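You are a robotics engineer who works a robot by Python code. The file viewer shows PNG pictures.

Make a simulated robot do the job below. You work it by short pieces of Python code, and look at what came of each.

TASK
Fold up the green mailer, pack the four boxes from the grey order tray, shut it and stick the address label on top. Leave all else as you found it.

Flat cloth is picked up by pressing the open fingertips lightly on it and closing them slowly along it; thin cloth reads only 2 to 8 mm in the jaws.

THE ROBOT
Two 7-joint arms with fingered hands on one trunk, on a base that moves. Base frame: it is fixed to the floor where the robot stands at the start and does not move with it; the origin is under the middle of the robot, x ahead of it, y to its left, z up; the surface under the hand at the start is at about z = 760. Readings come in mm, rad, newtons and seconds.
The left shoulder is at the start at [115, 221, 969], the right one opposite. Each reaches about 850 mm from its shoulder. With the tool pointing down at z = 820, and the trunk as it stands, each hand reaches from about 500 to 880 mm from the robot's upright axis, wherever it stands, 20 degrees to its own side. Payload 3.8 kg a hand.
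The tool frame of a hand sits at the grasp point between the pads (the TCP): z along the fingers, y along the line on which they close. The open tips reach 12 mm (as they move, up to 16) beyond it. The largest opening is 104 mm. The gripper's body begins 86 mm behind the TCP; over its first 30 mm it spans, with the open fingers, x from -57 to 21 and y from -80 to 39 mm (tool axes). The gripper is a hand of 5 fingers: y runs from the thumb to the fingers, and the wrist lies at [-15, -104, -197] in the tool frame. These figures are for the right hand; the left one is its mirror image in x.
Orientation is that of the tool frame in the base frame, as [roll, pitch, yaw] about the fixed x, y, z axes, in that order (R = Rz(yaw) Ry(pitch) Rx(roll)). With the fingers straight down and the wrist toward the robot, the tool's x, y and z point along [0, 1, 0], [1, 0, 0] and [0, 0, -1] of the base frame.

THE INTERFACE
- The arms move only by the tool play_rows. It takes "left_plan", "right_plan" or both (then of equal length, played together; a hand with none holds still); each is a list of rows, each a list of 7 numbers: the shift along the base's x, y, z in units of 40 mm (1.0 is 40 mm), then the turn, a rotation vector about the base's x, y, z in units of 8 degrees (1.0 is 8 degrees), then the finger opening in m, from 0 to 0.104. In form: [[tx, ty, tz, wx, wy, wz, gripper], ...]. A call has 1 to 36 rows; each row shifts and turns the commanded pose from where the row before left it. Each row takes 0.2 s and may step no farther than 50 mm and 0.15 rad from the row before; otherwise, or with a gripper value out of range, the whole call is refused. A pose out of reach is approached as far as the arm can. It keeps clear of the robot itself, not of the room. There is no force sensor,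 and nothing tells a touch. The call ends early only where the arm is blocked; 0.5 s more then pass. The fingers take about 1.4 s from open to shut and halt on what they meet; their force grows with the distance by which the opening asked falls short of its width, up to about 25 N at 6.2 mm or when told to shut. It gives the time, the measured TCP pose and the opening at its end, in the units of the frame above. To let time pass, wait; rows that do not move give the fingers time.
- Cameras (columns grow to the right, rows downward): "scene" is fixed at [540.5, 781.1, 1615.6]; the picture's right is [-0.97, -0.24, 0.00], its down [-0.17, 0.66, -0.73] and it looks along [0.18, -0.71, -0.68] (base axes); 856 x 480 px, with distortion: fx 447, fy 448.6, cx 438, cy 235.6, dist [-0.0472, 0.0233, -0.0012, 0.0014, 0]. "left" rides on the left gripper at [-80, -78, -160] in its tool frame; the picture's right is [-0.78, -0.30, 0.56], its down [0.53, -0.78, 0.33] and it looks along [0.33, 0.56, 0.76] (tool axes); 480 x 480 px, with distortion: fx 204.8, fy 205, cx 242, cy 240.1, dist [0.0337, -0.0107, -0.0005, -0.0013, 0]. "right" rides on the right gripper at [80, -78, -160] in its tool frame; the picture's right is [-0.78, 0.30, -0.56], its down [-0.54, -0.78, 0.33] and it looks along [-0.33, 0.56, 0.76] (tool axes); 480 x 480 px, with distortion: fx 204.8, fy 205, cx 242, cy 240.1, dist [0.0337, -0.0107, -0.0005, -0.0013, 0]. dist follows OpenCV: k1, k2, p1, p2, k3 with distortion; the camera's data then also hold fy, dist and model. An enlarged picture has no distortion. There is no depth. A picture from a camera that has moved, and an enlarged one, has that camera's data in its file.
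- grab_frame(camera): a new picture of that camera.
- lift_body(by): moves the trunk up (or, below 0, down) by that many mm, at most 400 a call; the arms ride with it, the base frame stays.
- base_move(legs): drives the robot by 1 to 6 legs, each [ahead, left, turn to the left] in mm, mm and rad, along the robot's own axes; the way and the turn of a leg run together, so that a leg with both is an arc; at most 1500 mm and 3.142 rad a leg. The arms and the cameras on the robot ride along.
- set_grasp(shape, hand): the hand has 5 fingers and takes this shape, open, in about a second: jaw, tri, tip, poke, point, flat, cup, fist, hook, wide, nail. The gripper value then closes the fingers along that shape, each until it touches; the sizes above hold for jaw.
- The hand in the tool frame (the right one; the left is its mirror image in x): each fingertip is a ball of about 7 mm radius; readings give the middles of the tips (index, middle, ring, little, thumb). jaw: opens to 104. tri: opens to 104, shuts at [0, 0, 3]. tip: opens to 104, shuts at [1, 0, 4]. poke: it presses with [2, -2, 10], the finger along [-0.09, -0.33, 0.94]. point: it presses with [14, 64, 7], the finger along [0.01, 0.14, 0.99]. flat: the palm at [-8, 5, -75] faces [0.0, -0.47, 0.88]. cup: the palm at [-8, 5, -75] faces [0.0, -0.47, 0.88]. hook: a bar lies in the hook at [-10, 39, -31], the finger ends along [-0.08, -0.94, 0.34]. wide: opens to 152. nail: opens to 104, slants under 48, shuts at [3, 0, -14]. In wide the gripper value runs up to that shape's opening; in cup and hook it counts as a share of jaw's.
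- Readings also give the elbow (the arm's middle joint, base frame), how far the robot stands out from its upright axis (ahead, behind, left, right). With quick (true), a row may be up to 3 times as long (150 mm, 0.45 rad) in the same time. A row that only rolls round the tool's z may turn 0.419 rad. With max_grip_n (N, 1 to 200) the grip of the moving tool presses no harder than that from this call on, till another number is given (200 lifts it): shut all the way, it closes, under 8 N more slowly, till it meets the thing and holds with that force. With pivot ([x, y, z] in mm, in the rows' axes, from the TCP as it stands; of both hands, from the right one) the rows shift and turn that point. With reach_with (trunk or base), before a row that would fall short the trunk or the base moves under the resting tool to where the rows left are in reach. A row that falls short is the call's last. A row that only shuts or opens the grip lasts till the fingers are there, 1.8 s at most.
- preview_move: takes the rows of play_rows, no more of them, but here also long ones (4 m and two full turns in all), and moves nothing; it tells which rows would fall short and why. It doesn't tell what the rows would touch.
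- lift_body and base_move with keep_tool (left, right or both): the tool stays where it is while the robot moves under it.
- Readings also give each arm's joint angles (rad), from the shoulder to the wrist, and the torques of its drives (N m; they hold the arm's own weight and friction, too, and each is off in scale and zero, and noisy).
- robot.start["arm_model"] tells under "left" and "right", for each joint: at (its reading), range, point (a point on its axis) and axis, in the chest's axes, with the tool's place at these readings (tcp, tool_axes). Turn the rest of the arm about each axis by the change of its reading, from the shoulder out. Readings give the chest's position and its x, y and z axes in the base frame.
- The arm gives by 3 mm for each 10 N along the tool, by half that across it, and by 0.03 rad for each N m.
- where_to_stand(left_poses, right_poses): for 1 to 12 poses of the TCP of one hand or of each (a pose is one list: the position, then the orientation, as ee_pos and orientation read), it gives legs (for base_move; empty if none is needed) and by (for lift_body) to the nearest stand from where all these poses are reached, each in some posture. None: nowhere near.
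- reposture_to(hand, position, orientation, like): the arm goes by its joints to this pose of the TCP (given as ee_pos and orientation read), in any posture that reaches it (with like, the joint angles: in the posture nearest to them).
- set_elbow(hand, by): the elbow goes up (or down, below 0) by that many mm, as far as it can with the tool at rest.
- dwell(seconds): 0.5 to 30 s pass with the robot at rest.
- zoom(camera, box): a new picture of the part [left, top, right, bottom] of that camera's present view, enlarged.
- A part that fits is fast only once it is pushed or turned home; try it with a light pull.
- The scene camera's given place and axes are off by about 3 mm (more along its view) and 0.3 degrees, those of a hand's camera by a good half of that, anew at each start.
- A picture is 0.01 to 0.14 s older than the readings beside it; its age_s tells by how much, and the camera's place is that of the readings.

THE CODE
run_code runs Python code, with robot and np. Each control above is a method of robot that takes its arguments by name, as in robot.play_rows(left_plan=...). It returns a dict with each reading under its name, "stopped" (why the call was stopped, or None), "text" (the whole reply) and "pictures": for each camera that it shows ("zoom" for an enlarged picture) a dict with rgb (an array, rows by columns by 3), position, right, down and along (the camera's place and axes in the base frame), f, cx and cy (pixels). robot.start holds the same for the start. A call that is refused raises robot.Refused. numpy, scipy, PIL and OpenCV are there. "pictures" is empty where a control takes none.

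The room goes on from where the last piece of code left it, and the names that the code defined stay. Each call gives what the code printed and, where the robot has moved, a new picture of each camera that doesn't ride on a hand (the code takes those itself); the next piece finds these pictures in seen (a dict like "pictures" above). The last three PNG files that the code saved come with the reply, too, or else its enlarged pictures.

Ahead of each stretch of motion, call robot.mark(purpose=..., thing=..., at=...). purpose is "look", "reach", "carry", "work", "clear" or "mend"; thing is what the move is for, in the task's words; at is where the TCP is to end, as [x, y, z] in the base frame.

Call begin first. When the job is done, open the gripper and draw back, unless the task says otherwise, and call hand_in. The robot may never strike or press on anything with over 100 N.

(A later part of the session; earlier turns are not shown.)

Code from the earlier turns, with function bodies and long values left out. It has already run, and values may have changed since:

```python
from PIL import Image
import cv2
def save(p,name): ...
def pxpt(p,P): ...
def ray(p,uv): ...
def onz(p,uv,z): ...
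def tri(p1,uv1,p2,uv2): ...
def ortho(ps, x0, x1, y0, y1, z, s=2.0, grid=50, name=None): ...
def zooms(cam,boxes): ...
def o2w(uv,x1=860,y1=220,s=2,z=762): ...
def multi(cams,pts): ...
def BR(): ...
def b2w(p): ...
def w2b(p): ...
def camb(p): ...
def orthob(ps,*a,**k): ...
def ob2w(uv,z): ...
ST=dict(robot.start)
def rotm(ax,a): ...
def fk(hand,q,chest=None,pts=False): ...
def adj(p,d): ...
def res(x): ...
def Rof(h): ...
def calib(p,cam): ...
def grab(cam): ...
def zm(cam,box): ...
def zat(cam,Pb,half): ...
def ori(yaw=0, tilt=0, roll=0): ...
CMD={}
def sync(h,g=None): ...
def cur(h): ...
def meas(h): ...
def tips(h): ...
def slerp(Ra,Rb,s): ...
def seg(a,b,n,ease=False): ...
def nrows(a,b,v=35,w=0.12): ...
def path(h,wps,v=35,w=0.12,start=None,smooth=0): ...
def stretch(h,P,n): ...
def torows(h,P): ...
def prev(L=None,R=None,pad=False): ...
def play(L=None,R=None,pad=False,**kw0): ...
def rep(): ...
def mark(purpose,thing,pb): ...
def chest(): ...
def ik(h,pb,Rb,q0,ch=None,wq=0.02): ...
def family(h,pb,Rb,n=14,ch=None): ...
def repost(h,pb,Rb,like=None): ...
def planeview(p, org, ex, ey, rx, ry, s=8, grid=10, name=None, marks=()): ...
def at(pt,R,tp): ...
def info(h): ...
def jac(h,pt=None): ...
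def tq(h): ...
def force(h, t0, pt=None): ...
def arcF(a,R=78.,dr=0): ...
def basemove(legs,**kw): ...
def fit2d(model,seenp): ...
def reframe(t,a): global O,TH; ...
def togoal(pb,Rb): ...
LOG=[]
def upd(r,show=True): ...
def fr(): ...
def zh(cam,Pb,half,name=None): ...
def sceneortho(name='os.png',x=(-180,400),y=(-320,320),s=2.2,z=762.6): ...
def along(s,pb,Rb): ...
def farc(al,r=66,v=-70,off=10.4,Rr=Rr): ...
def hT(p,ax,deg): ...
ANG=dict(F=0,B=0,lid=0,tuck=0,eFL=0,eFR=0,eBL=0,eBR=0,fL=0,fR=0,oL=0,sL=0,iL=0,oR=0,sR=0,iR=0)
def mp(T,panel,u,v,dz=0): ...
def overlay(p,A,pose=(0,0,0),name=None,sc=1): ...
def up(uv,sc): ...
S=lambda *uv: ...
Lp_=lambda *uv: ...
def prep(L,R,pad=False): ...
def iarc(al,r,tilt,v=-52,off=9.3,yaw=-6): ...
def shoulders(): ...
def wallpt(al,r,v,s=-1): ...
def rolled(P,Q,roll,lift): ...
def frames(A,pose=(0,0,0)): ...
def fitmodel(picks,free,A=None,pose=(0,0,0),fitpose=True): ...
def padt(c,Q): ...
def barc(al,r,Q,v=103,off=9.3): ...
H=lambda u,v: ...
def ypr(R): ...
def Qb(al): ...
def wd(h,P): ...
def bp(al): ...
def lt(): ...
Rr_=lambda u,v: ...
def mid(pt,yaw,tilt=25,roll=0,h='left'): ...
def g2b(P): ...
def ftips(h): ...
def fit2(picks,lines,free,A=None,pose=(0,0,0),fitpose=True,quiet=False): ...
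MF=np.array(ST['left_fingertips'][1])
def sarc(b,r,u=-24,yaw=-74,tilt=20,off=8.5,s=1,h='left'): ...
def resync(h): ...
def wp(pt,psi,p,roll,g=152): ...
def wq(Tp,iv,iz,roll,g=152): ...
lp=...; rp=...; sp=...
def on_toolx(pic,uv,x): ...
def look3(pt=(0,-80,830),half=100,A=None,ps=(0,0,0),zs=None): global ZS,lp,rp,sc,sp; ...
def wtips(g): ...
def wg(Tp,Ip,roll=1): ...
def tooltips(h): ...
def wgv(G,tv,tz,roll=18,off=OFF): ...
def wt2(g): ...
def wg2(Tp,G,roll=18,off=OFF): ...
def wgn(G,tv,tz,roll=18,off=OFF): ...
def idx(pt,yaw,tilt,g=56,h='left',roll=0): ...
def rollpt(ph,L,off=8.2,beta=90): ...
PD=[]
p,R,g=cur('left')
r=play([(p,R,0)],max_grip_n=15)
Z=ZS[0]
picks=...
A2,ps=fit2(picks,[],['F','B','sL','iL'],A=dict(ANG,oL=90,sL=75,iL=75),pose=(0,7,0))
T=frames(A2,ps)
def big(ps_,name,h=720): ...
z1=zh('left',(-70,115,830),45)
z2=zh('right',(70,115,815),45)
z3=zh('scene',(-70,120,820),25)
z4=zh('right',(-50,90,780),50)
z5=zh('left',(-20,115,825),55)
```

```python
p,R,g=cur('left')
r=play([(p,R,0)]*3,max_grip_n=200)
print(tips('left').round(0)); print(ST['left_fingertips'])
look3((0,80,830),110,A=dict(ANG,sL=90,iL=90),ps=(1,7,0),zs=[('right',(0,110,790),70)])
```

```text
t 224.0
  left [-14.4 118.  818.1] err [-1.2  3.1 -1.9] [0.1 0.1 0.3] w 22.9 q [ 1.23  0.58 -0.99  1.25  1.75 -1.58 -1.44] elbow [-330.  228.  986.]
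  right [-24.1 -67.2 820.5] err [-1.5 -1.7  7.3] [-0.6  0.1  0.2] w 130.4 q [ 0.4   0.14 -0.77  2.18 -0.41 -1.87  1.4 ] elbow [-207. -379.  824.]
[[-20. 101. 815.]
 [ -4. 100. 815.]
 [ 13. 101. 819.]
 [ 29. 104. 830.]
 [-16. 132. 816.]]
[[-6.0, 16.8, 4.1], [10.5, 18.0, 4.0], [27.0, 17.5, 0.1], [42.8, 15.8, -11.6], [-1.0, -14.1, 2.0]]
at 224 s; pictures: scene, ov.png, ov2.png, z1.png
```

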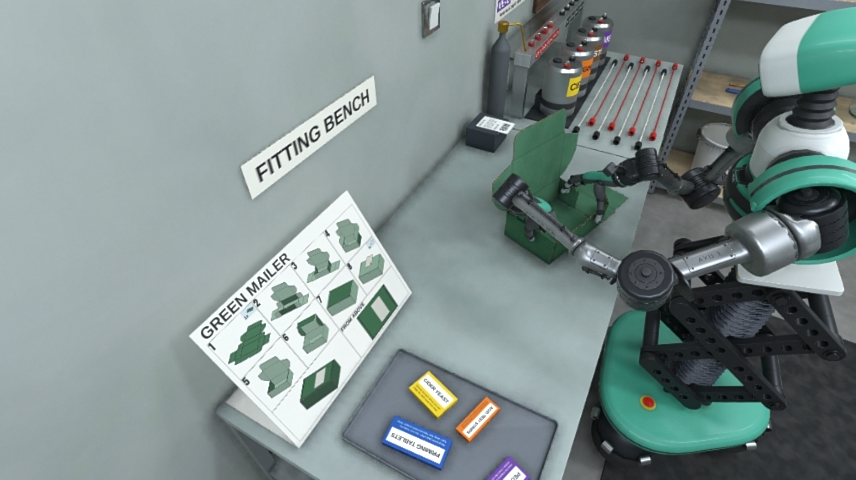

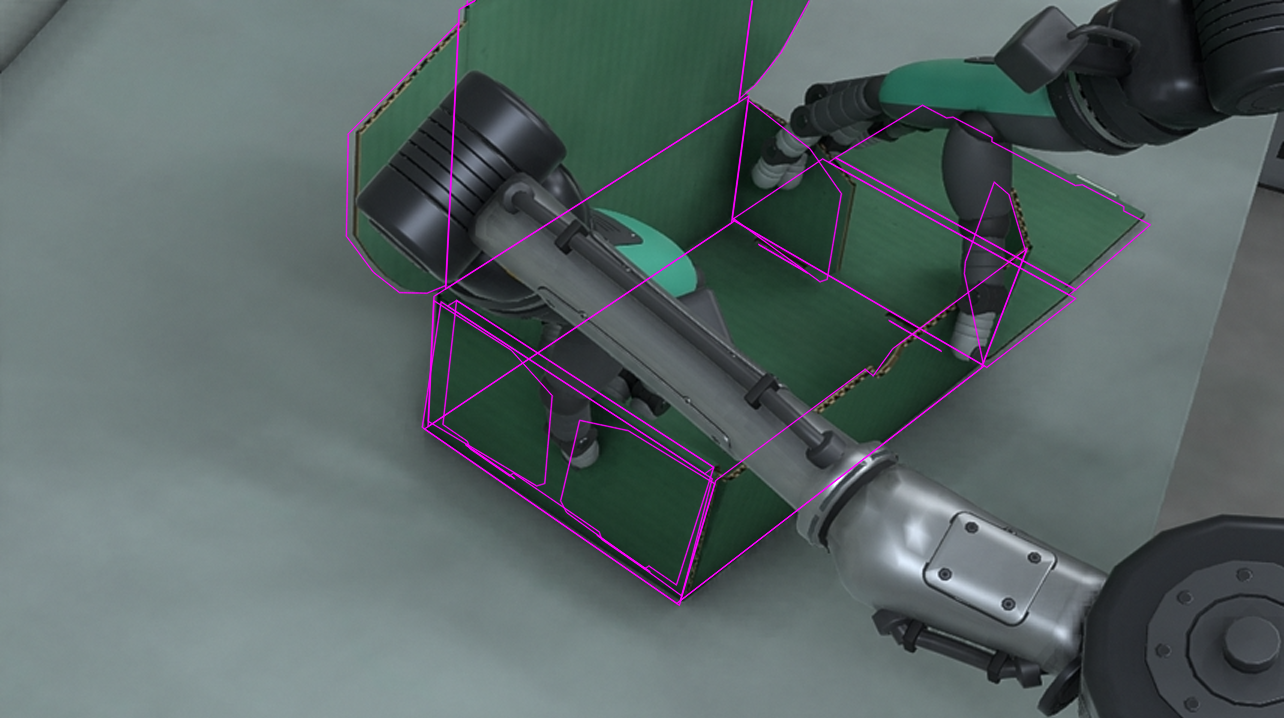

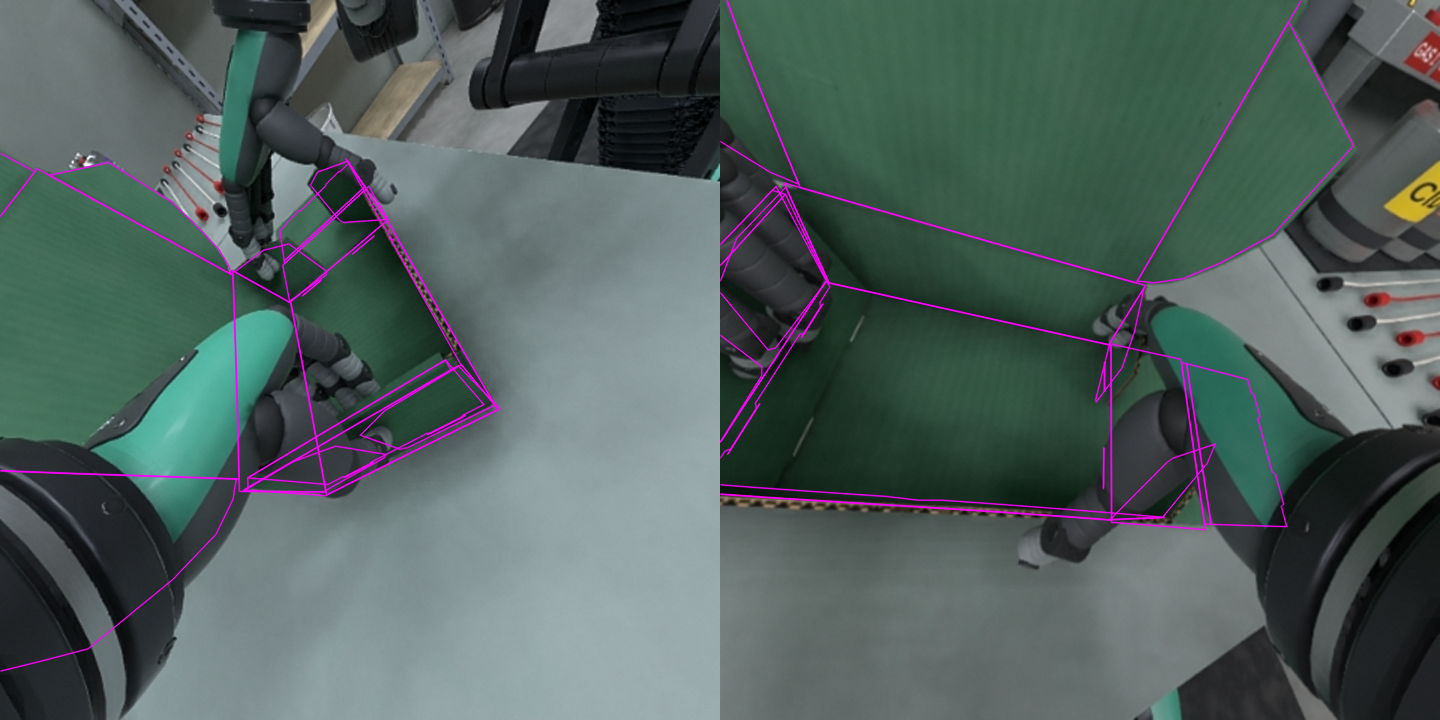

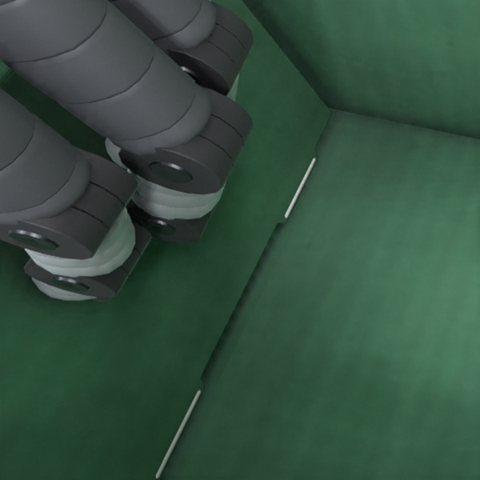

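```python
Z=ZS[0]
z1=zh('left',(-72,120,835),25); z4=zh('right',(-50,95,775),40); z6=zh('right',(50,95,775),35); z3=zh('scene',(-72,122,835),14)
big([z1,z4],'z1.png'); big([z3],'z2.png'); big([z6],'z3.png')
picks=[(Z,(331,108),'iL',70.7,281.3),(Z,(315,158),'iL',53,284.6),(Z,(286,219),'iL',28,284.6),(Z,(200,390),'iL',-28,284.6),(Z,(158,477),'iL',-53,284.6),
 (sp,S(357,132),'fL',273,178),(sp,S(355,236),'fL',220,178),(sp,S(682,602),'oL',-78,120.5),(sp,S(425,428),'oL',78,120.5),(sp,S(877,378),'F',-144,0),(sp,S(1144,216),'iR',-70.7,-281.3),(rp,Rr_(1353,148),'fR',273,-178)]
A2,ps=fit2(picks,[],['F','B','sL','iL'],A=dict(ANG,oL=91,sL=75,iL=75),pose=(0,7,0))
T=frames(A2,ps); print([mp(T,'iL',u,v).round(1) for u,v in ((53,284.6),(-53,284.6),(70.7,281.3),(-70.7,281.3),(0,205.6))])
print(onz.__doc__, [w2b(onz(Z,uv,764)).round(1) for uv in ((315,158),(286,219),(200,390),(158,477))])
```

```text
pose [1.8 4.8 0.7] {'F': 85.9, 'B': 85.8, 'sL': 130.7, 'iL': 29.5} res [1.3 0.4 0.1 1.8 0.9 1.8 1.2 1.1 0.8 2.1 1.4 1.2] []
[array([ 53.7,  94.4, 761.6]), array([-52.3,  93.1, 761.6]), array([ 71.4,  95.7, 764.7]), array([-70. ,  94. , 764.7]), array([4.000e-01, 1.192e+02, 8.364e+02])]
None [array([ 52. ,  93.5, 764. ]), array([ 27.4,  92.8, 764. ]), array([-29.8,  92.2, 764. ]), array([-53.5,  91.5, 764. ])]
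at 224 s; pictures: z1.png, z2.png, z3.png
```

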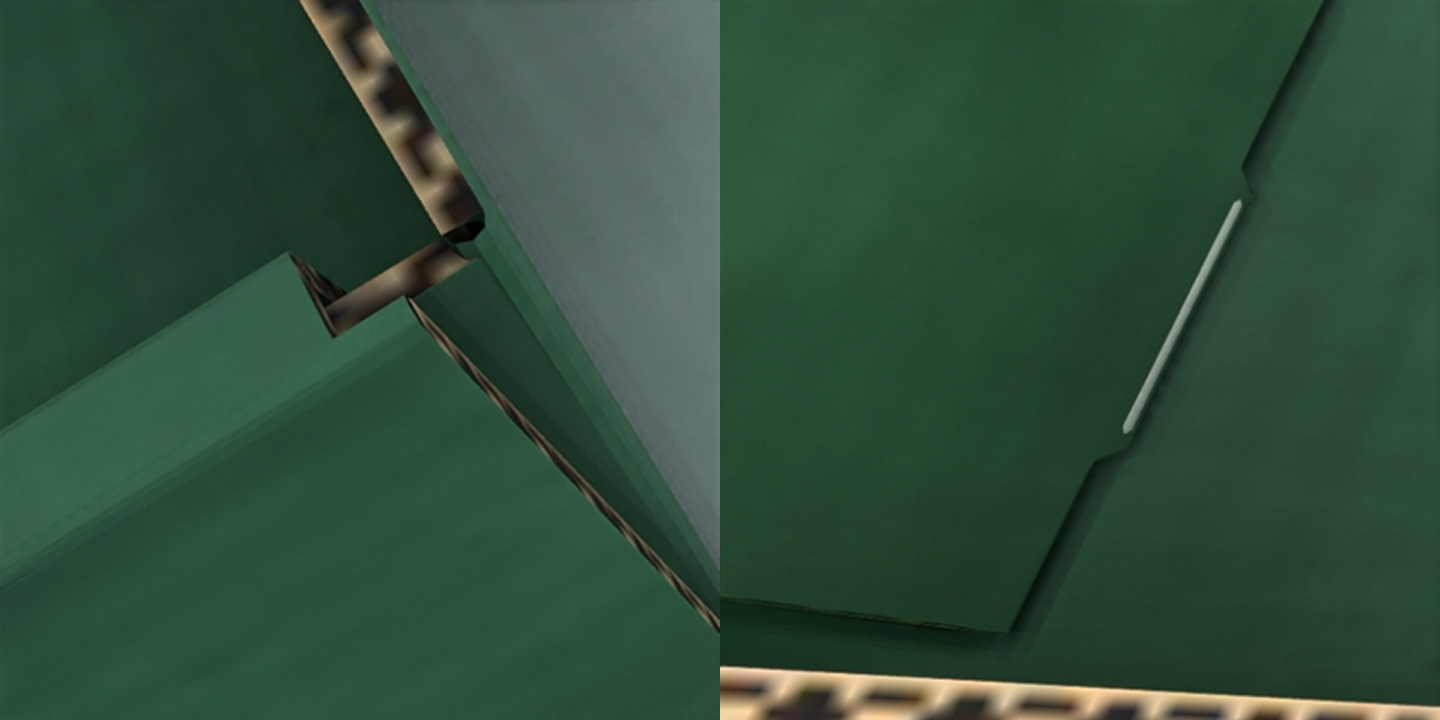

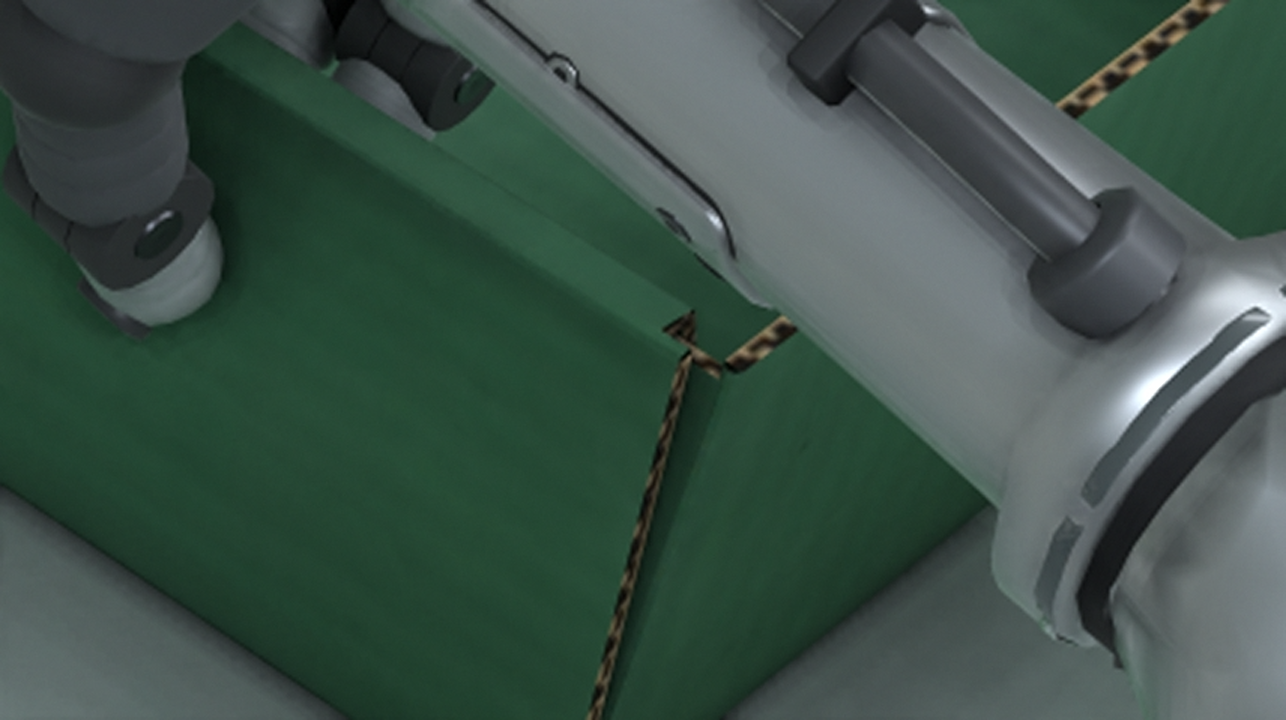

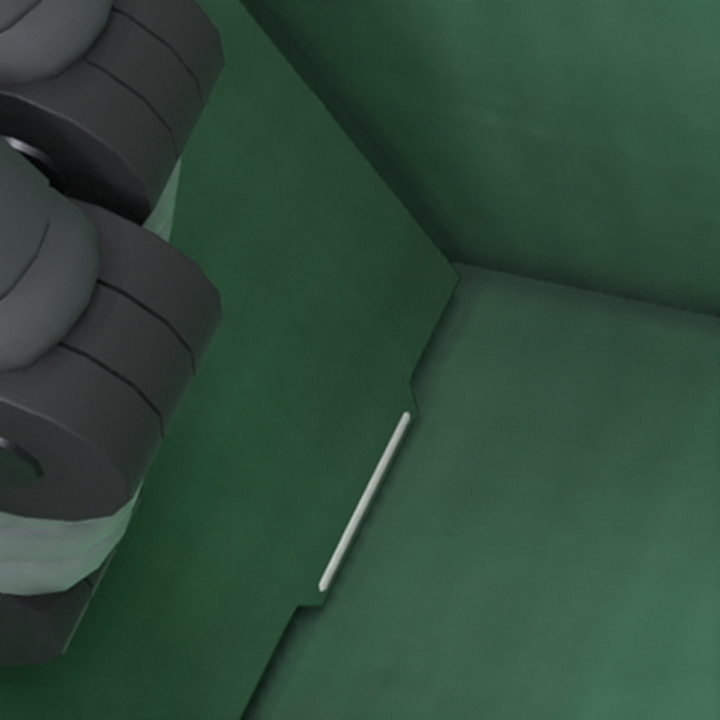

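```python
r=robot.grab_frame(camera='left'); print({k:v for k,v in r.items() if k not in ('pictures','text')})
for e in LOG[-5:]: print(e['time_s'],e['left_width'],e['left_fingertips'],np.round(e['left_joint torques'],2))
```

```text
{'stopped': None, 'taken': ''}
216.7 55.3 [[-6.1, 35.2, 3.8], [10.3, 34.7, 4.2], [27.1, 36.2, -1.0], [42.9, 37.3, -12.0], [-0.2, -36.3, 2.8]] [16.51  3.06  4.58  4.69  1.34 -0.29  0.09]
219.5 55.3 [[-6.1, 34.1, 4.2], [10.5, 35.5, 4.0], [27.1, 36.2, -1.0], [42.9, 37.3, -12.0], [-0.2, -36.3, 2.8]] [16.05  2.89  4.46  3.67  0.44 -0.05  0.03]
221.6 34.4 [[-6.0, 24.2, 3.6], [11.0, 25.7, 3.4], [26.1, 24.2, 0.4], [43.0, 22.2, -11.6], [-1.4, -20.0, 2.3]] [15.25  2.38  5.55  2.27  0.06 -0.1   0.04]
222.9 28.7 [[-6.4, 21.2, 4.1], [11.7, 22.2, 2.8], [26.7, 20.6, -0.3], [42.7, 19.3, -12.0], [-0.2, -19.2, 1.6]] [15.89  2.62  5.71  2.58  0.32 -0.16  0.03]
224.0 22.9 [[-6.0, 16.8, 4.1], [10.5, 18.0, 4.0], [27.0, 17.5, 0.1], [42.8, 15.8, -11.6], [-1.0, -14.1, 2.0]] [16.35  0.64  6.21  3.89  1.1  -0.03  0.06]
at 224 s; pictures: none, as the robot has not moved
```

```python
last=None
for e in LOG:
    for h in ('left','right'):
        if e[h+'_width']<40 and e[h+'_shape']=='jaw':
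            s=(h,e[h+'_width'],str(e[h+'_fingertips']))
            if s!=last: print(e['time_s'],h,e[h+'_width'],e[h+'_fingertips'])
            last=s
print(LOG[-1].keys())
```

```text
106.3 right 36.2 [[4.9, 24.4, 4.3], [-10.8, 23.3, 3.5], [-26.7, 25.9, 0.1], [-41.8, 27.6, -11.7], [-0.6, -22.8, 1.8]]
108.2 right 0.0 [[6.0, 2.1, 3.8], [-11.1, 2.8, 2.7], [-28.2, 3.5, 1.2], [-43.1, 2.1, -12.0], [0.0, -9.8, 1.9]]
111.0 right 0.0 [[5.1, 2.9, 4.3], [-11.1, 2.8, 2.7], [-27.2, 0.7, 0.3], [-42.1, 1.1, -12.9], [0.2, -9.1, 2.6]]
115.2 right 0.0 [[4.8, 4.2, 3.5], [-11.1, 2.8, 2.7], [-27.7, 0.7, -1.4], [-42.0, 0.5, -13.3], [0.2, -9.1, 2.6]]
150.1 right 35.1 [[5.5, 24.6, 4.3], [-10.8, 25.2, 4.3], [-27.4, 25.5, -0.2], [-43.0, 27.5, -13.3], [-0.4, -26.3, 3.3]]
151.8 right 0.1 [[5.8, 3.7, 3.5], [-10.9, 3.4, 1.8], [-27.7, 2.9, 1.4], [-43.3, 3.2, -11.3], [-0.4, -9.3, 2.7]]
153.9 right 0.1 [[6.3, 4.4, 5.3], [-10.4, 1.7, 1.1], [-27.2, -3.5, -2.0], [-41.7, 0.3, -12.5], [2.1, -8.6, 1.8]]
154.8 right 0.1 [[6.3, 4.4, 5.3], [-10.0, 3.3, 1.3], [-26.8, -2.5, -0.9], [-41.7, 0.3, -12.5], [2.1, -8.6, 1.8]]
157.5 right 0.1 [[6.0, 6.1, 4.8], [-10.8, 2.8, 2.1], [-25.9, -3.9, -2.2], [-41.7, 0.3, -12.5], [2.1, -8.6, 1.8]]
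159.8 right 0.1 [[6.0, 2.1, 4.8], [-11.7, 3.0, 1.7], [-26.1, -0.1, 0.3], [-41.7, 0.3, -12.5], [-1.2, -9.9, 2.6]]
184.8 left 39.8 [[-5.9, 25.2, 3.5], [10.8, 26.8, 4.1], [26.9, 26.5, -0.1], [42.7, 29.9, -11.5], [0.5, -25.6, 2.9]]
188.7 left 38.1 [[-6.0, 22.3, 2.9], [10.3, 28.2, 3.2], [26.9, 26.5, -0.1], [42.7, 29.9, -11.5], [-0.5, -28.8, 3.1]]
190.7 left 38.3 [[-5.4, 24.9, 4.1], [10.3, 28.2, 3.2], [26.9, 26.5, -0.1], [42.7, 29.9, -11.5], [1.4, -27.9, 2.8]]
193.7 left 36.1 [[-4.8, 26.9, 3.9], [10.9, 27.3, 3.8], [26.9, 26.5, -0.1], [42.7, 29.9, -11.5], [-2.5, -23.1, 2.2]]
200.0 left 38.3 [[-5.3, 27.2, 3.9], [10.7, 26.5, 4.4], [26.9, 26.5, -0.1], [42.7, 29.9, -11.5], [-1.3, -27.2, 3.9]]
205.5 left 38.4 [[-6.3, 26.2, 4.3], [11.0, 27.6, 3.5], [26.9, 26.5, -0.1], [42.7, 29.9, -11.5], [0.8, -28.2, 2.7]]
221.6 left 34.4 [[-6.0, 24.2, 3.6], [11.0, 25.7, 3.4], [26.1, 24.2, 0.4], [43.0, 22.2, -11.6], [-1.4, -20.0, 2.3]]
222.9 left 28.7 [[-6.4, 21.2, 4.1], [11.7, 22.2, 2.8], [26.7, 20.6, -0.3], [42.7, 19.3, -12.0], [-0.2, -19.2, 1.6]]
224.0 left 22.9 [[-6.0, 16.8, 4.1], [10.5, 18.0, 4.0], [27.0, 17.5, 0.1], [42.8, 15.8, -11.6], [-1.0, -14.1, 2.0]]
dict_keys(['stopped', 'time_s', 'left_ee_pos', 'left_orientation', 'left_width', 'left_shape', 'left_fingertips', 'left_joint angles', 'left_joint torques', 'left_elbow', 'right_ee_pos', 'right_orientation', 'right_width', 'right_shape', 'right_fingertips', 'right_joint angles', 'right_joint torques', 'right_elbow', "left joints allow a turn about the tool's z of", 'trunk travel left (down, up)', 'robot x, y, heading', 'stands out', 'chest position', 'chest axes'])
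at 224 s; pictures: none, as the robot has not moved
```

```python
sync('left',0.0)
def turn(P,piv,deg,shift=(0,0,0),axis=(0,0,1)):
    Q=rotm(list(axis),np.radians(deg)); piv=np.array(piv,float); return (Q@(P[0]-piv)+piv+np.array(shift,float),Q@P[1],P[2])
P0=cur('left'); th=tips('left')[4]
PE=[turn(P0,th,15*s,(0,0,-8*min(1,1.5*s))) for s in np.linspace(0,1,7)[1:]]
r=prev(PE)
if 'fall short' not in r['text']:
    mark('work','green mailer: left inner wall',PE[-1][0]); r=play(PE)
    print(tips('left').round(0)); print(ST['left_fingertips']); print(r['text'][-600:])
    look3((0,80,830),110,A=dict(ANG,sL=90,iL=90),ps=(1,5,0.5),zs=[('right',(0,110,780),70)])
```

```text
preview 6 rows: every row is in reach
left fingertips at the last pose, as now bent (base frame): [[501.0, -114.0, 799.0], [516.0, -120.0, 800.0], [532.0, -125.0, 804.0], [547.0, -128.0, 815.0], [514.0, -89.0, 801.0]]
t 225.9
  left [-11.3 114.1 816.3] err [-0.4 -4.7  6.2] [-0.2 -0.3 -1.4] w 16.7 q [ 1.18  0.67 -0.98  1.38  1.73 -1.42 -1.22] elbow [-354.  238.  981.]
  right [-24.9 -67.5 820.3] err [-2.3 -2.   7.1] [-0.6  0.2  0.4] w 129.7 q [ 0.4   0.14 -0.77  2.18 -0.4  -1.87  1.4 ] elbow [-207. -379.  824.]
[[-14. 102. 814.]
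 [  4. 101. 814.]
 [ 20. 102. 817.]
 [ 34. 108. 830.]
 [-13. 128. 814.]]
[[-6.0, 11.2, 2.5], [11.1, 15.9, 2.5], [26.8, 19.3, 0.6], [42.4, 18.5, -12.7], [2.2, -14.1, 1.7]]
.5, 71.6, -5.2], [-10.8, 71.1, -2.9], [-29.3, 72.7, -7.7], [-43.6, 67.8, -27.9], [0.8, -72.0, -5.4]]
right_joint angles: [0.398, 0.136, -0.766, 2.176, -0.403, -1.871, 1.405]
right_joint torques: [10.45, -2.73, 1.1, 7.63, -0.33, 1.0, 0.19]
right_elbow: [70.4, -400.0, 824.5]
left joints allow a turn about the tool's z of: [1.92, -3.84]
trunk travel left (down, up): [-185.0, 271.0]
robot x, y, heading: [-41.1, -145.2, -0.155]
stands out: [623.0, 384.0, 461.0, 345.0]
chest position: [-15.2, -146.1, 1119.0]
chest axes: [[0.9701, -0.1499, -0.1907], [0.1529, 0.9882, 0.001], [0.1883, -0.0302, 0.9816]]
at 226 s; pictures: scene, ov.png, ov2.png, z1.png
```

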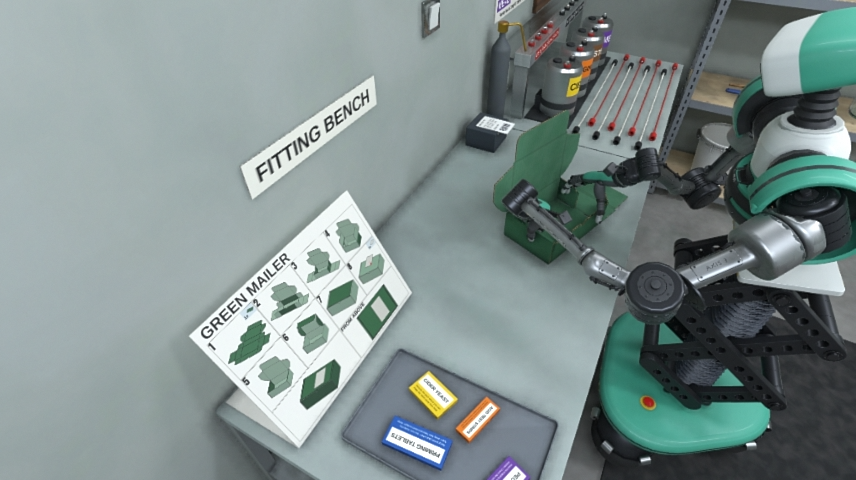

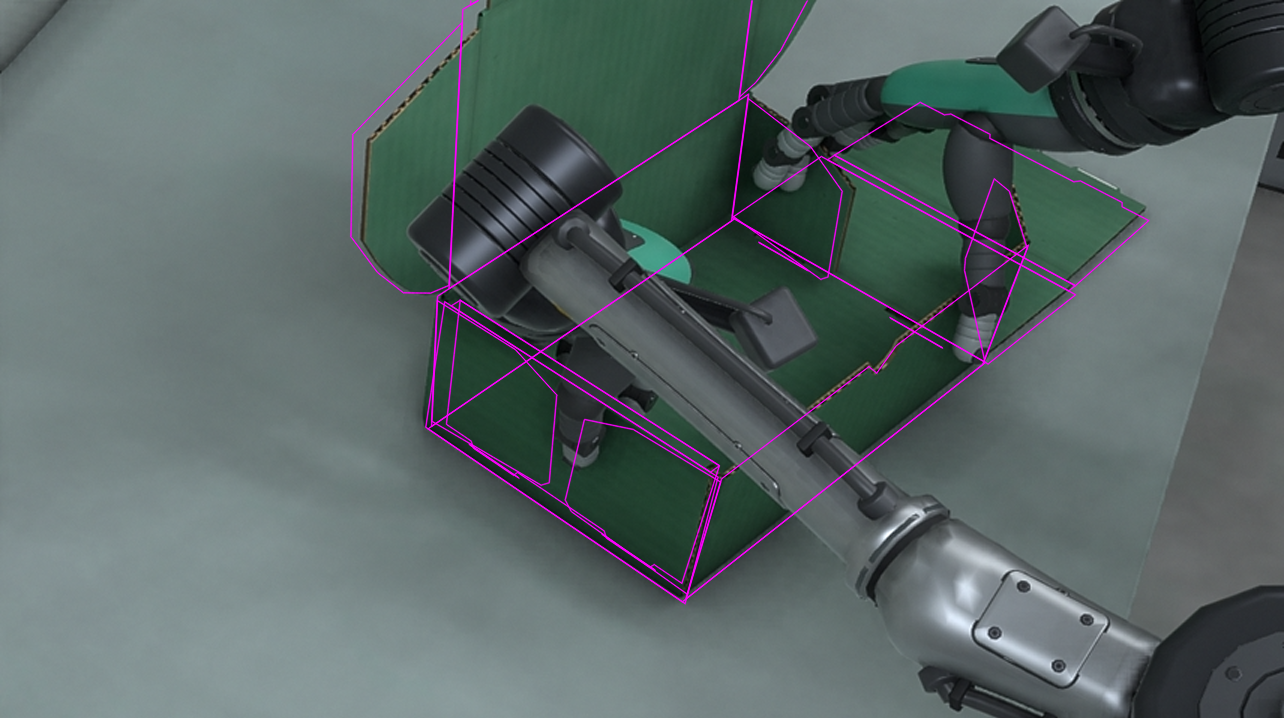

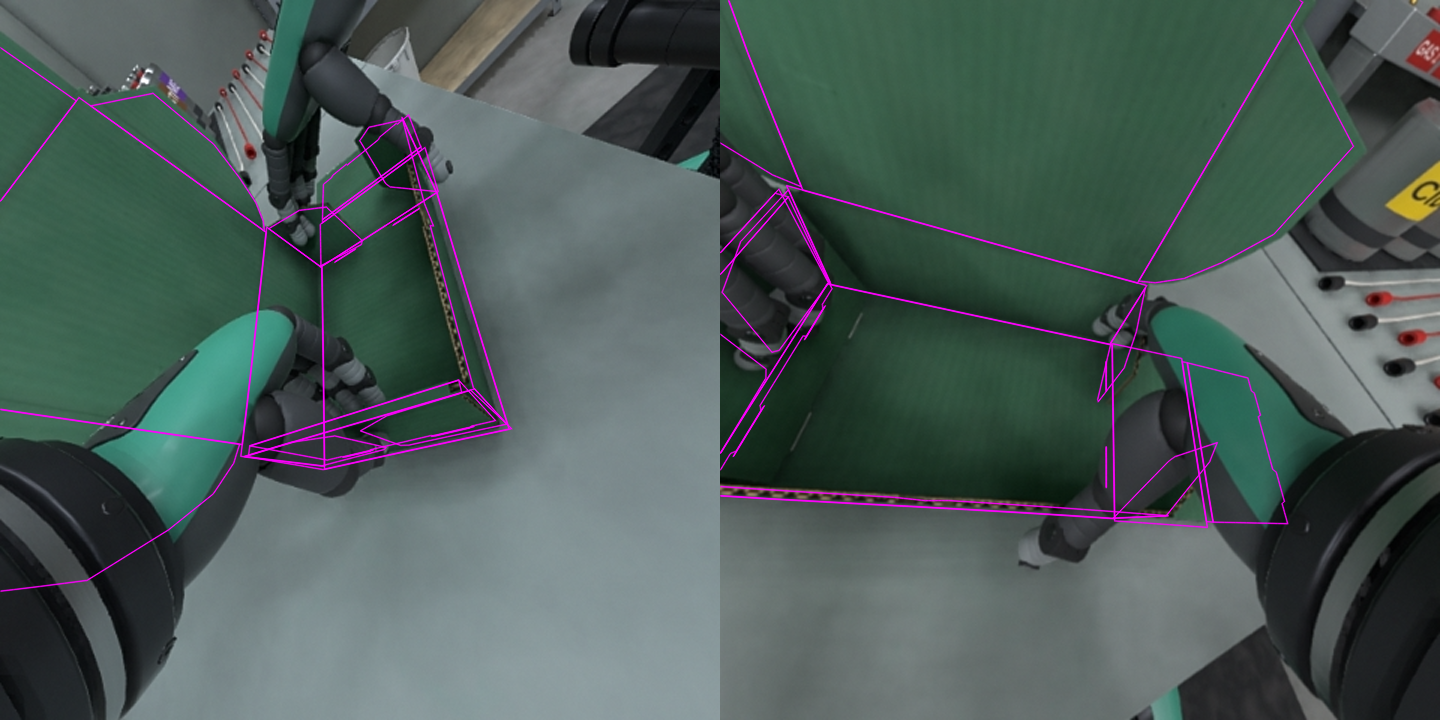

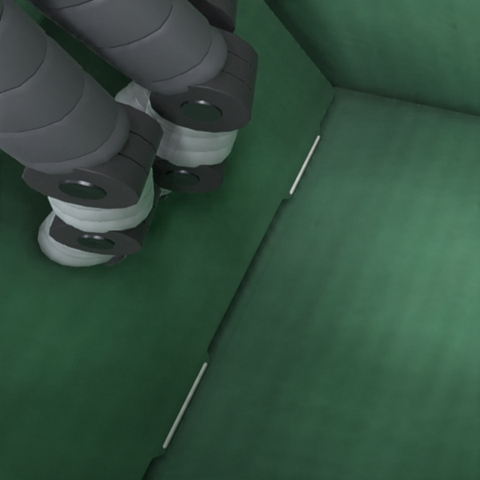

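```python
P0=cur('left'); Pm=(meas('left')[0],meas('left')[1],0); th=tips('left')[4]
PE=[]
for s in np.linspace(0,1,7)[1:]:
    P=turn(turn(P0,th,-12*s,(0,2*min(1,3*s),8*min(1,3*s))),th,13*s,axis=(-1,0,0)); PE.append(P)
r=prev(PE)
if 'fall short' not in r['text']:
    mark('work','green mailer: left inner wall',PE[-1][0]); r=play(PE)
    print(tips('left').round(0)); print(ST['left_fingertips'])
    look3((0,80,830),110,A=dict(ANG,sL=90,iL=90),ps=(1,5,0.5),zs=[('right',(0,110,780),70)])
```

```text
preview 6 rows: every row is in reach
left fingertips at the last pose, as now bent (base frame): [[500.0, -104.0, 812.0], [512.0, -116.0, 813.0], [525.0, -126.0, 816.0], [541.0, -130.0, 827.0], [519.0, -86.0, 806.0]]
t 227.7
  left [-12.6 119.  818.6] err [ 0.3 -2.7 -1.1] [ 0.3  0.4 -0.8] w 15.9 q [ 1.19  0.56 -0.92  1.1   1.9  -1.62 -1.53] elbow [-330.  218.  979.]
  right [-22.3 -66.2 818.9] err [ 0.3 -0.7  5.7] [-0.6  0.1  0.4] w 129.3 q [ 0.4   0.14 -0.77  2.18 -0.41 -1.87  1.4 ] elbow [-207. -379.  824.]
[[-17. 103. 818.]
 [ -1. 103. 818.]
 [ 17. 104. 822.]
 [ 30. 109. 832.]
 [-16. 129. 814.]]
[[-4.9, 15.0, 4.7], [11.0, 15.8, 4.2], [28.4, 17.5, -0.1], [42.0, 15.9, -11.2], [-2.3, -10.9, 1.7]]
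at 228 s; pictures: scene, ov.png, ov2.png, z1.png
```

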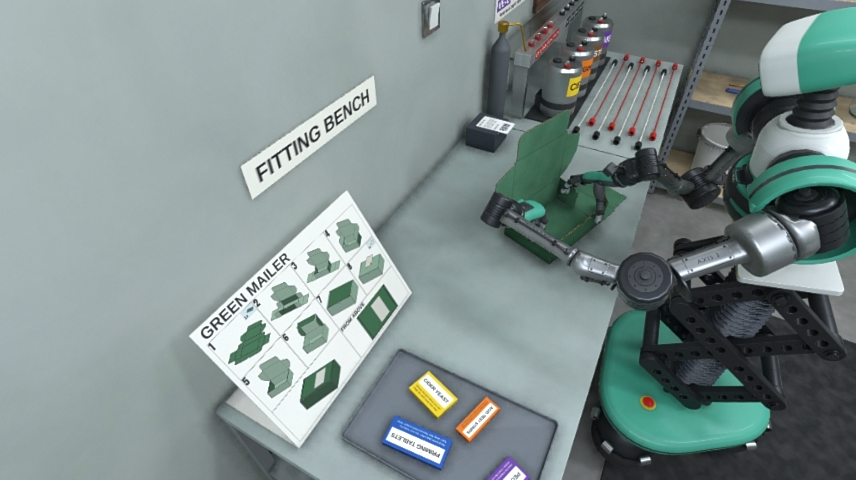

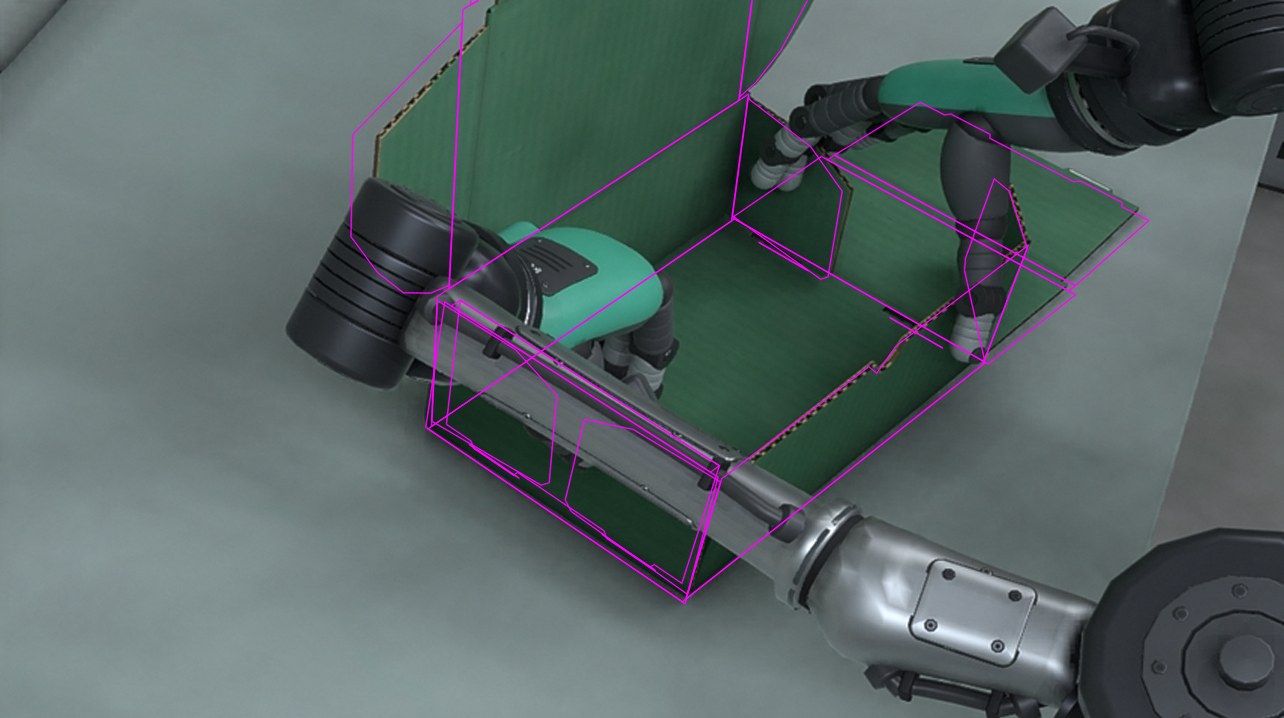

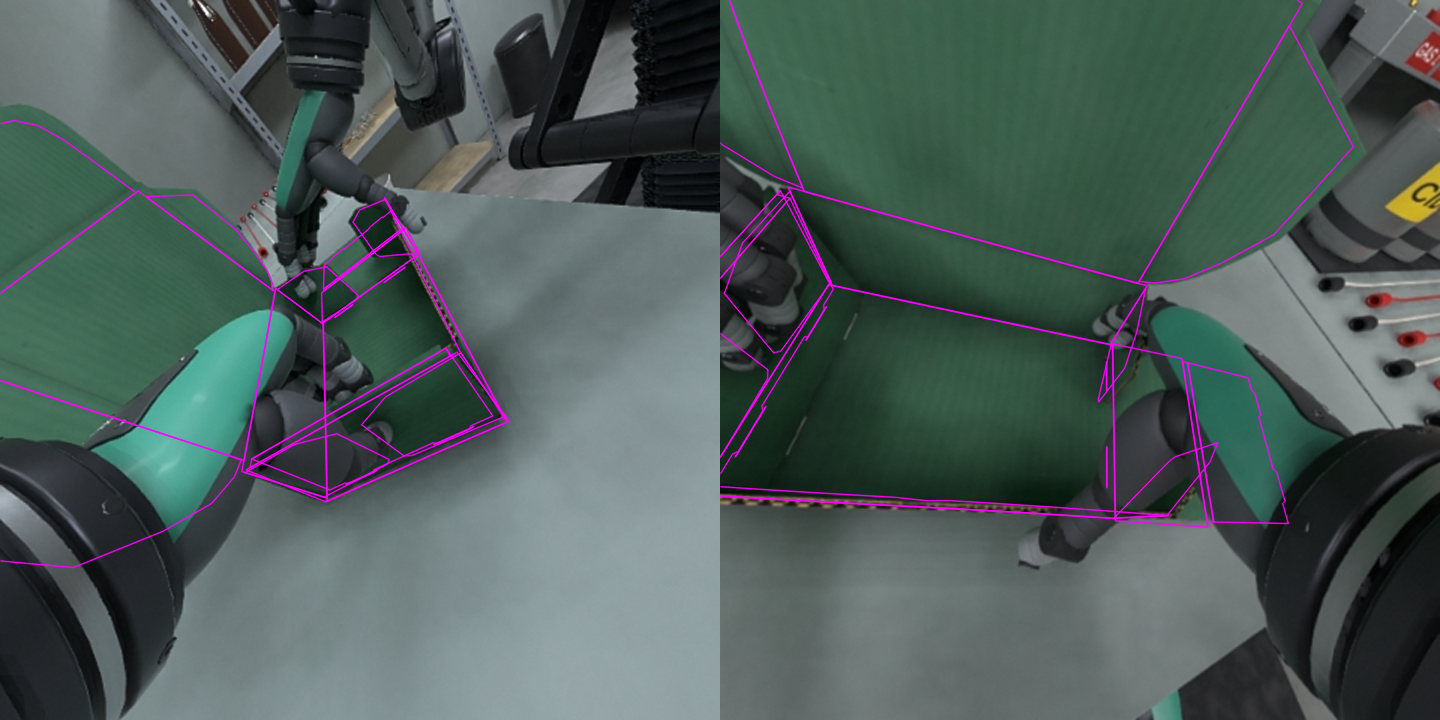

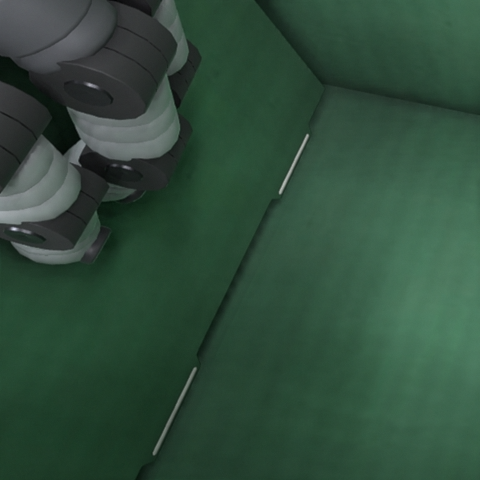

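```python
print(MF, ypr(meas('right')[1]))
sync('right',0.129); p,R,g=cur('right')
PR=path('right',[(p+[-1,0,14],R,g,8),(p+[-3,0,42],R,g,15),((-38,-68,880),ori(25,0),g,30),((-28,-75,880),ori(72,-8),g,30)],w=0.14,smooth=1)
print(len(PR)); r=prev(None,PR)
tgt=mid((-8,80,777),75,-10,h='right'); print(tgt[0], wd('right',tgt))
if 'fall short' not in r['text']:
    mark('reach','green mailer: left inner wall',tgt[0]); r=play(None,PR)
    r=robot.set_grasp(shape='flat',hand='right'); upd(r,show=False); CMD['right'][2]=0.104; rep()
    print(tips('right').round(0)); print(ST['right_fingertips']); print(tips('left').round(0))
    look3((0,20,830),130,A=dict(ANG,sL=110,iL=53,B=88),ps=(1,5,0.5),zs=[('right',(0,100,780),70)])
```

```text
[ 11.  106.2 -19.2] [-15.2   0.2  17.4]
16
preview 16 rows: every row is in reach
right fingertips at the last pose, as now bent (base frame): [[442.0, -201.0, 868.0], [452.0, -214.0, 866.0], [464.0, -227.0, 871.0], [472.0, -240.0, 891.0], [333.0, -292.0, 889.0]]
[-46.55709807 -21.39631265 776.53312761] (np.float64(410.0), array([-50., -91., 989.]))
t 231.3
  left [-11.8 119.9 819.1] err [ 1.1 -1.8 -0.6] [0.  0.4 0. ] w 13.2 q [ 1.19  0.56 -0.92  1.1   1.91 -1.62 -1.52] elbow [-332.  221.  978.]
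  right [-28.3 -74.  880.8] err [-0.3  1.   0.8] [ 0.4  0.4 -0.4] w 129.8 q [ 0.74  0.34 -0.56  2.13  0.71 -1.81  0.12] elbow [-104. -398.  876.]
t 232.2
  left [-11.8 120.  819.2] err [ 1.  -1.7 -0.5] [0.2 0.4 0. ] w 13.1 q [ 1.19  0.56 -0.92  1.1   1.9  -1.61 -1.52] elbow [-333.  222.  978.]
  right [-28.1 -74.  880.5] err [-0.1  1.   0.5] [ 0.4  0.5 -0.4] w 96.1 q [ 0.74  0.34 -0.56  2.13  0.71 -1.81  0.12] elbow [-104. -398.  876.]
[[ -8.  20. 890.]
 [ 16.  22. 884.]
 [ 33.   8. 890.]
 [ 48. -17. 904.]
 [-59.  -6. 918.]]
[[10.5, 93.9, -22.3], [-11.6, 103.6, -18.3], [-31.8, 95.3, -23.1], [-54.1, 74.4, -34.6], [51.7, 49.3, -44.5]]
[[-17. 104. 819.]
 [  1. 107. 820.]
 [ 16. 109. 821.]
 [ 31. 116. 833.]
 [-15. 129. 815.]]
at 232 s; pictures: scene, ov.png, ov2.png, z1.png
```

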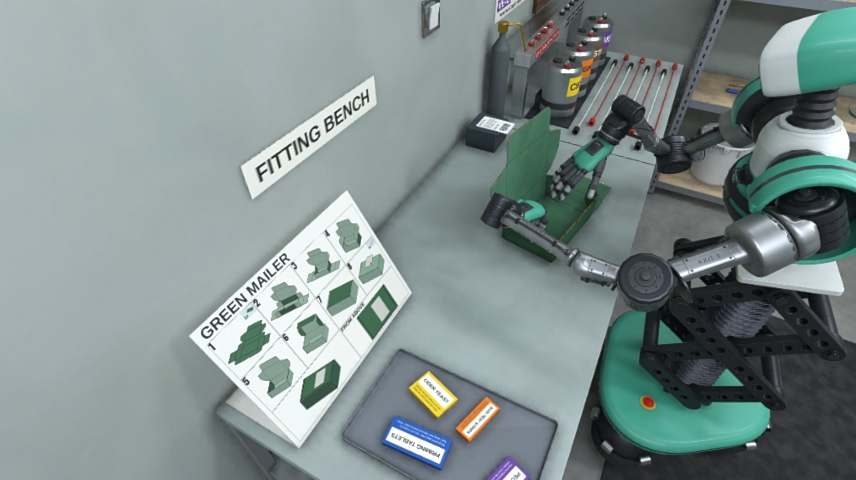

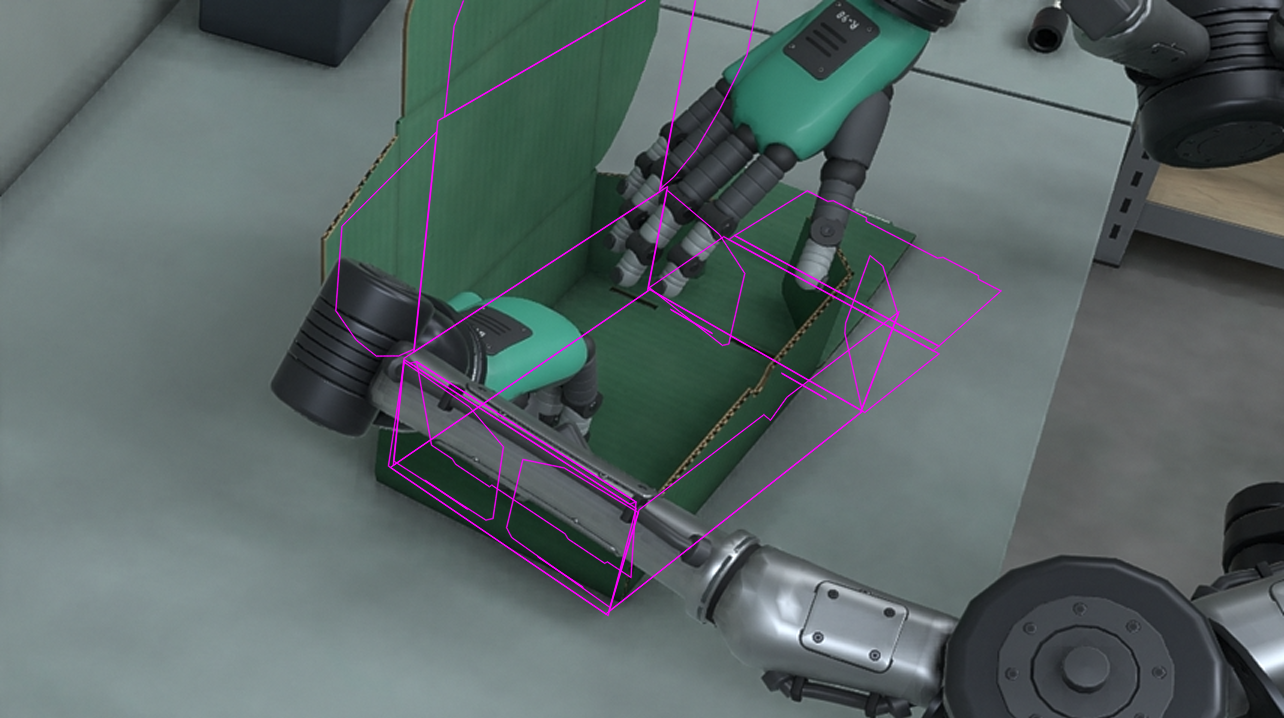

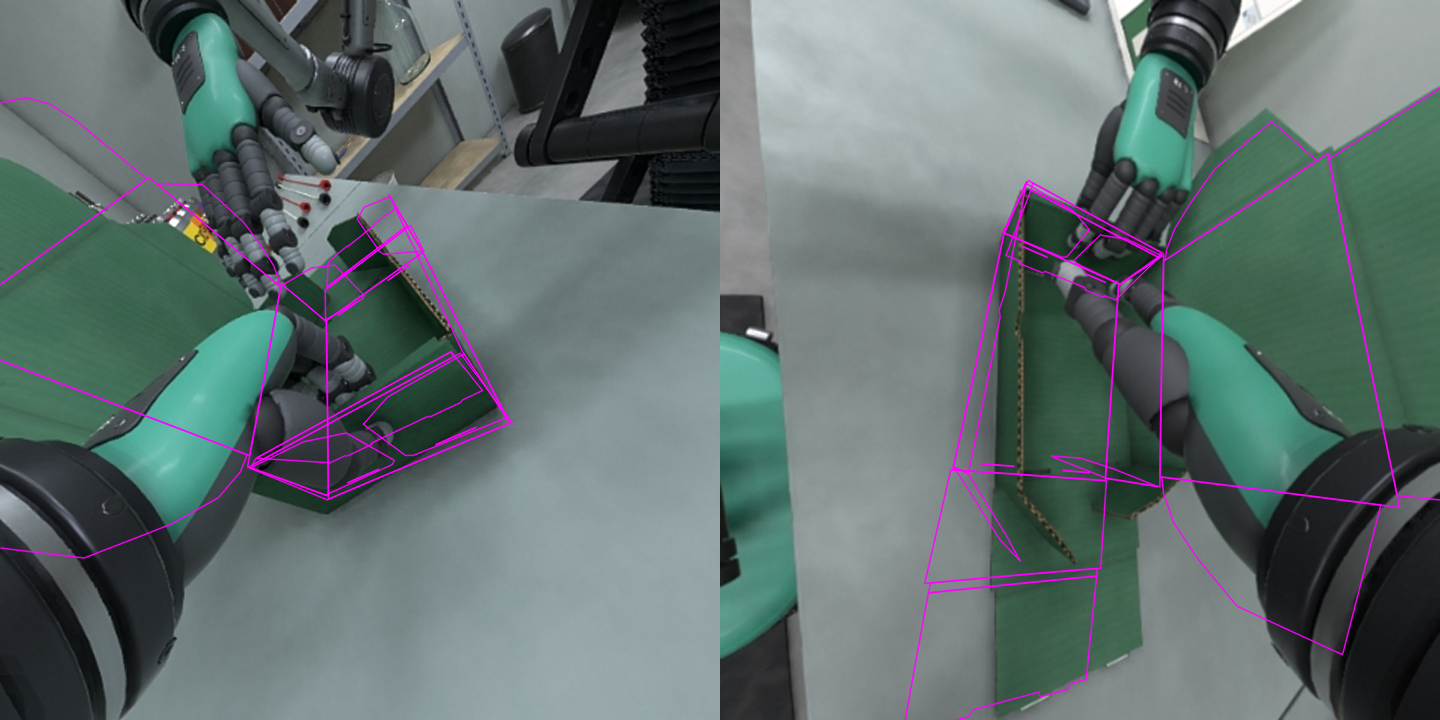

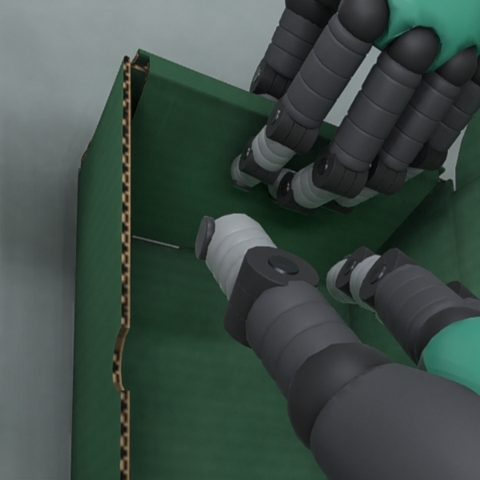

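```python
Z=ZS[0]
picks=[(sp,S(915,235),'iR',-70.7,-281.3),(sp,S(757,390),'F',-144,0),(sp,S(376,478),'oL',78,120.5),(sp,S(623,600),'oL',-78,120.5),(sp,S(324,240),'fL',273,178),(sp,S(597,174),'eBR',152.5,-118),
 (rp,Rr_(997,718),'iR',-70.7,-281.3),(rp,Rr_(1141,645),'iR',70.7,-281.3),(rp,Rr_(991,590),'oR',-78,-199.4),(rp,Rr_(1020,487),'F',-154.5,-118),(rp,Rr_(1267,110),'fL',273,178),
 (Z,(134,237),'iL',-53,284.6),(Z,(180,247),'iL',-28,284.6),(Z,(127,60),'F',-154.5,118),(Z,(116,360),'F',-144,0),(rp,Rr_(1074,563),'eFR',-136.5,-190),(rp,Rr_(1135,516),'eBR',136.5,-190)]
A2,ps=fit2(picks,[],['F','B','iL','eFR','eBR','oR'],A=dict(ANG,oL=91,sL=105,iL=60,eBR=64),pose=(22,5,10,0,0,0))
T=frames(A2,ps); print([mp(T,'iL',u,v).round(1) for u,v in ((53,284.6),(-53,284.6),(0,205.6))],[mp(T,'floor',u,v).round(1) for u,v in ((40,114),(-40,114),(76,-120),(-76,-120))])
Image.fromarray(overlay(sp,A2,ps,sc=1.5)).save('ov.png'); Image.fromarray(np.hstack([overlay(lp,A2,ps,sc=1.5),overlay(rp,A2,ps,sc=1.5)])).save('ov2.png')
z=zh('right',(-45,100,780),30); big([z,overlay(z,A2,ps,sc=1.5)],'z1.png')
```

```text
pose [19.   7.1  9.5  1.3 -0.3  0.9] {'F': 84.8, 'B': 85.9, 'iL': 57.5, 'eFR': 39.6, 'eBR': 62.5, 'oR': 0.2} res [1.8 1.5 0.4 0.9 1.4 1.5 0.7 1.4 0.3 3.1 0.8 1.1 0.6 2.5 1.6 1.3 4. ] []
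[array([ 56.2, 105.3, 763.1]), array([-48.3,  87.8, 764.9]), array([  1.5, 119.2, 839.7])] [array([ 39.5, 126.2, 761.8]), array([-39.4, 112.9, 763.2]), array([113.8, -98.6, 762. ]), array([ -36.1, -123.8,  764.6])]
at 232 s; pictures: ov.png, ov2.png, z1.png
```

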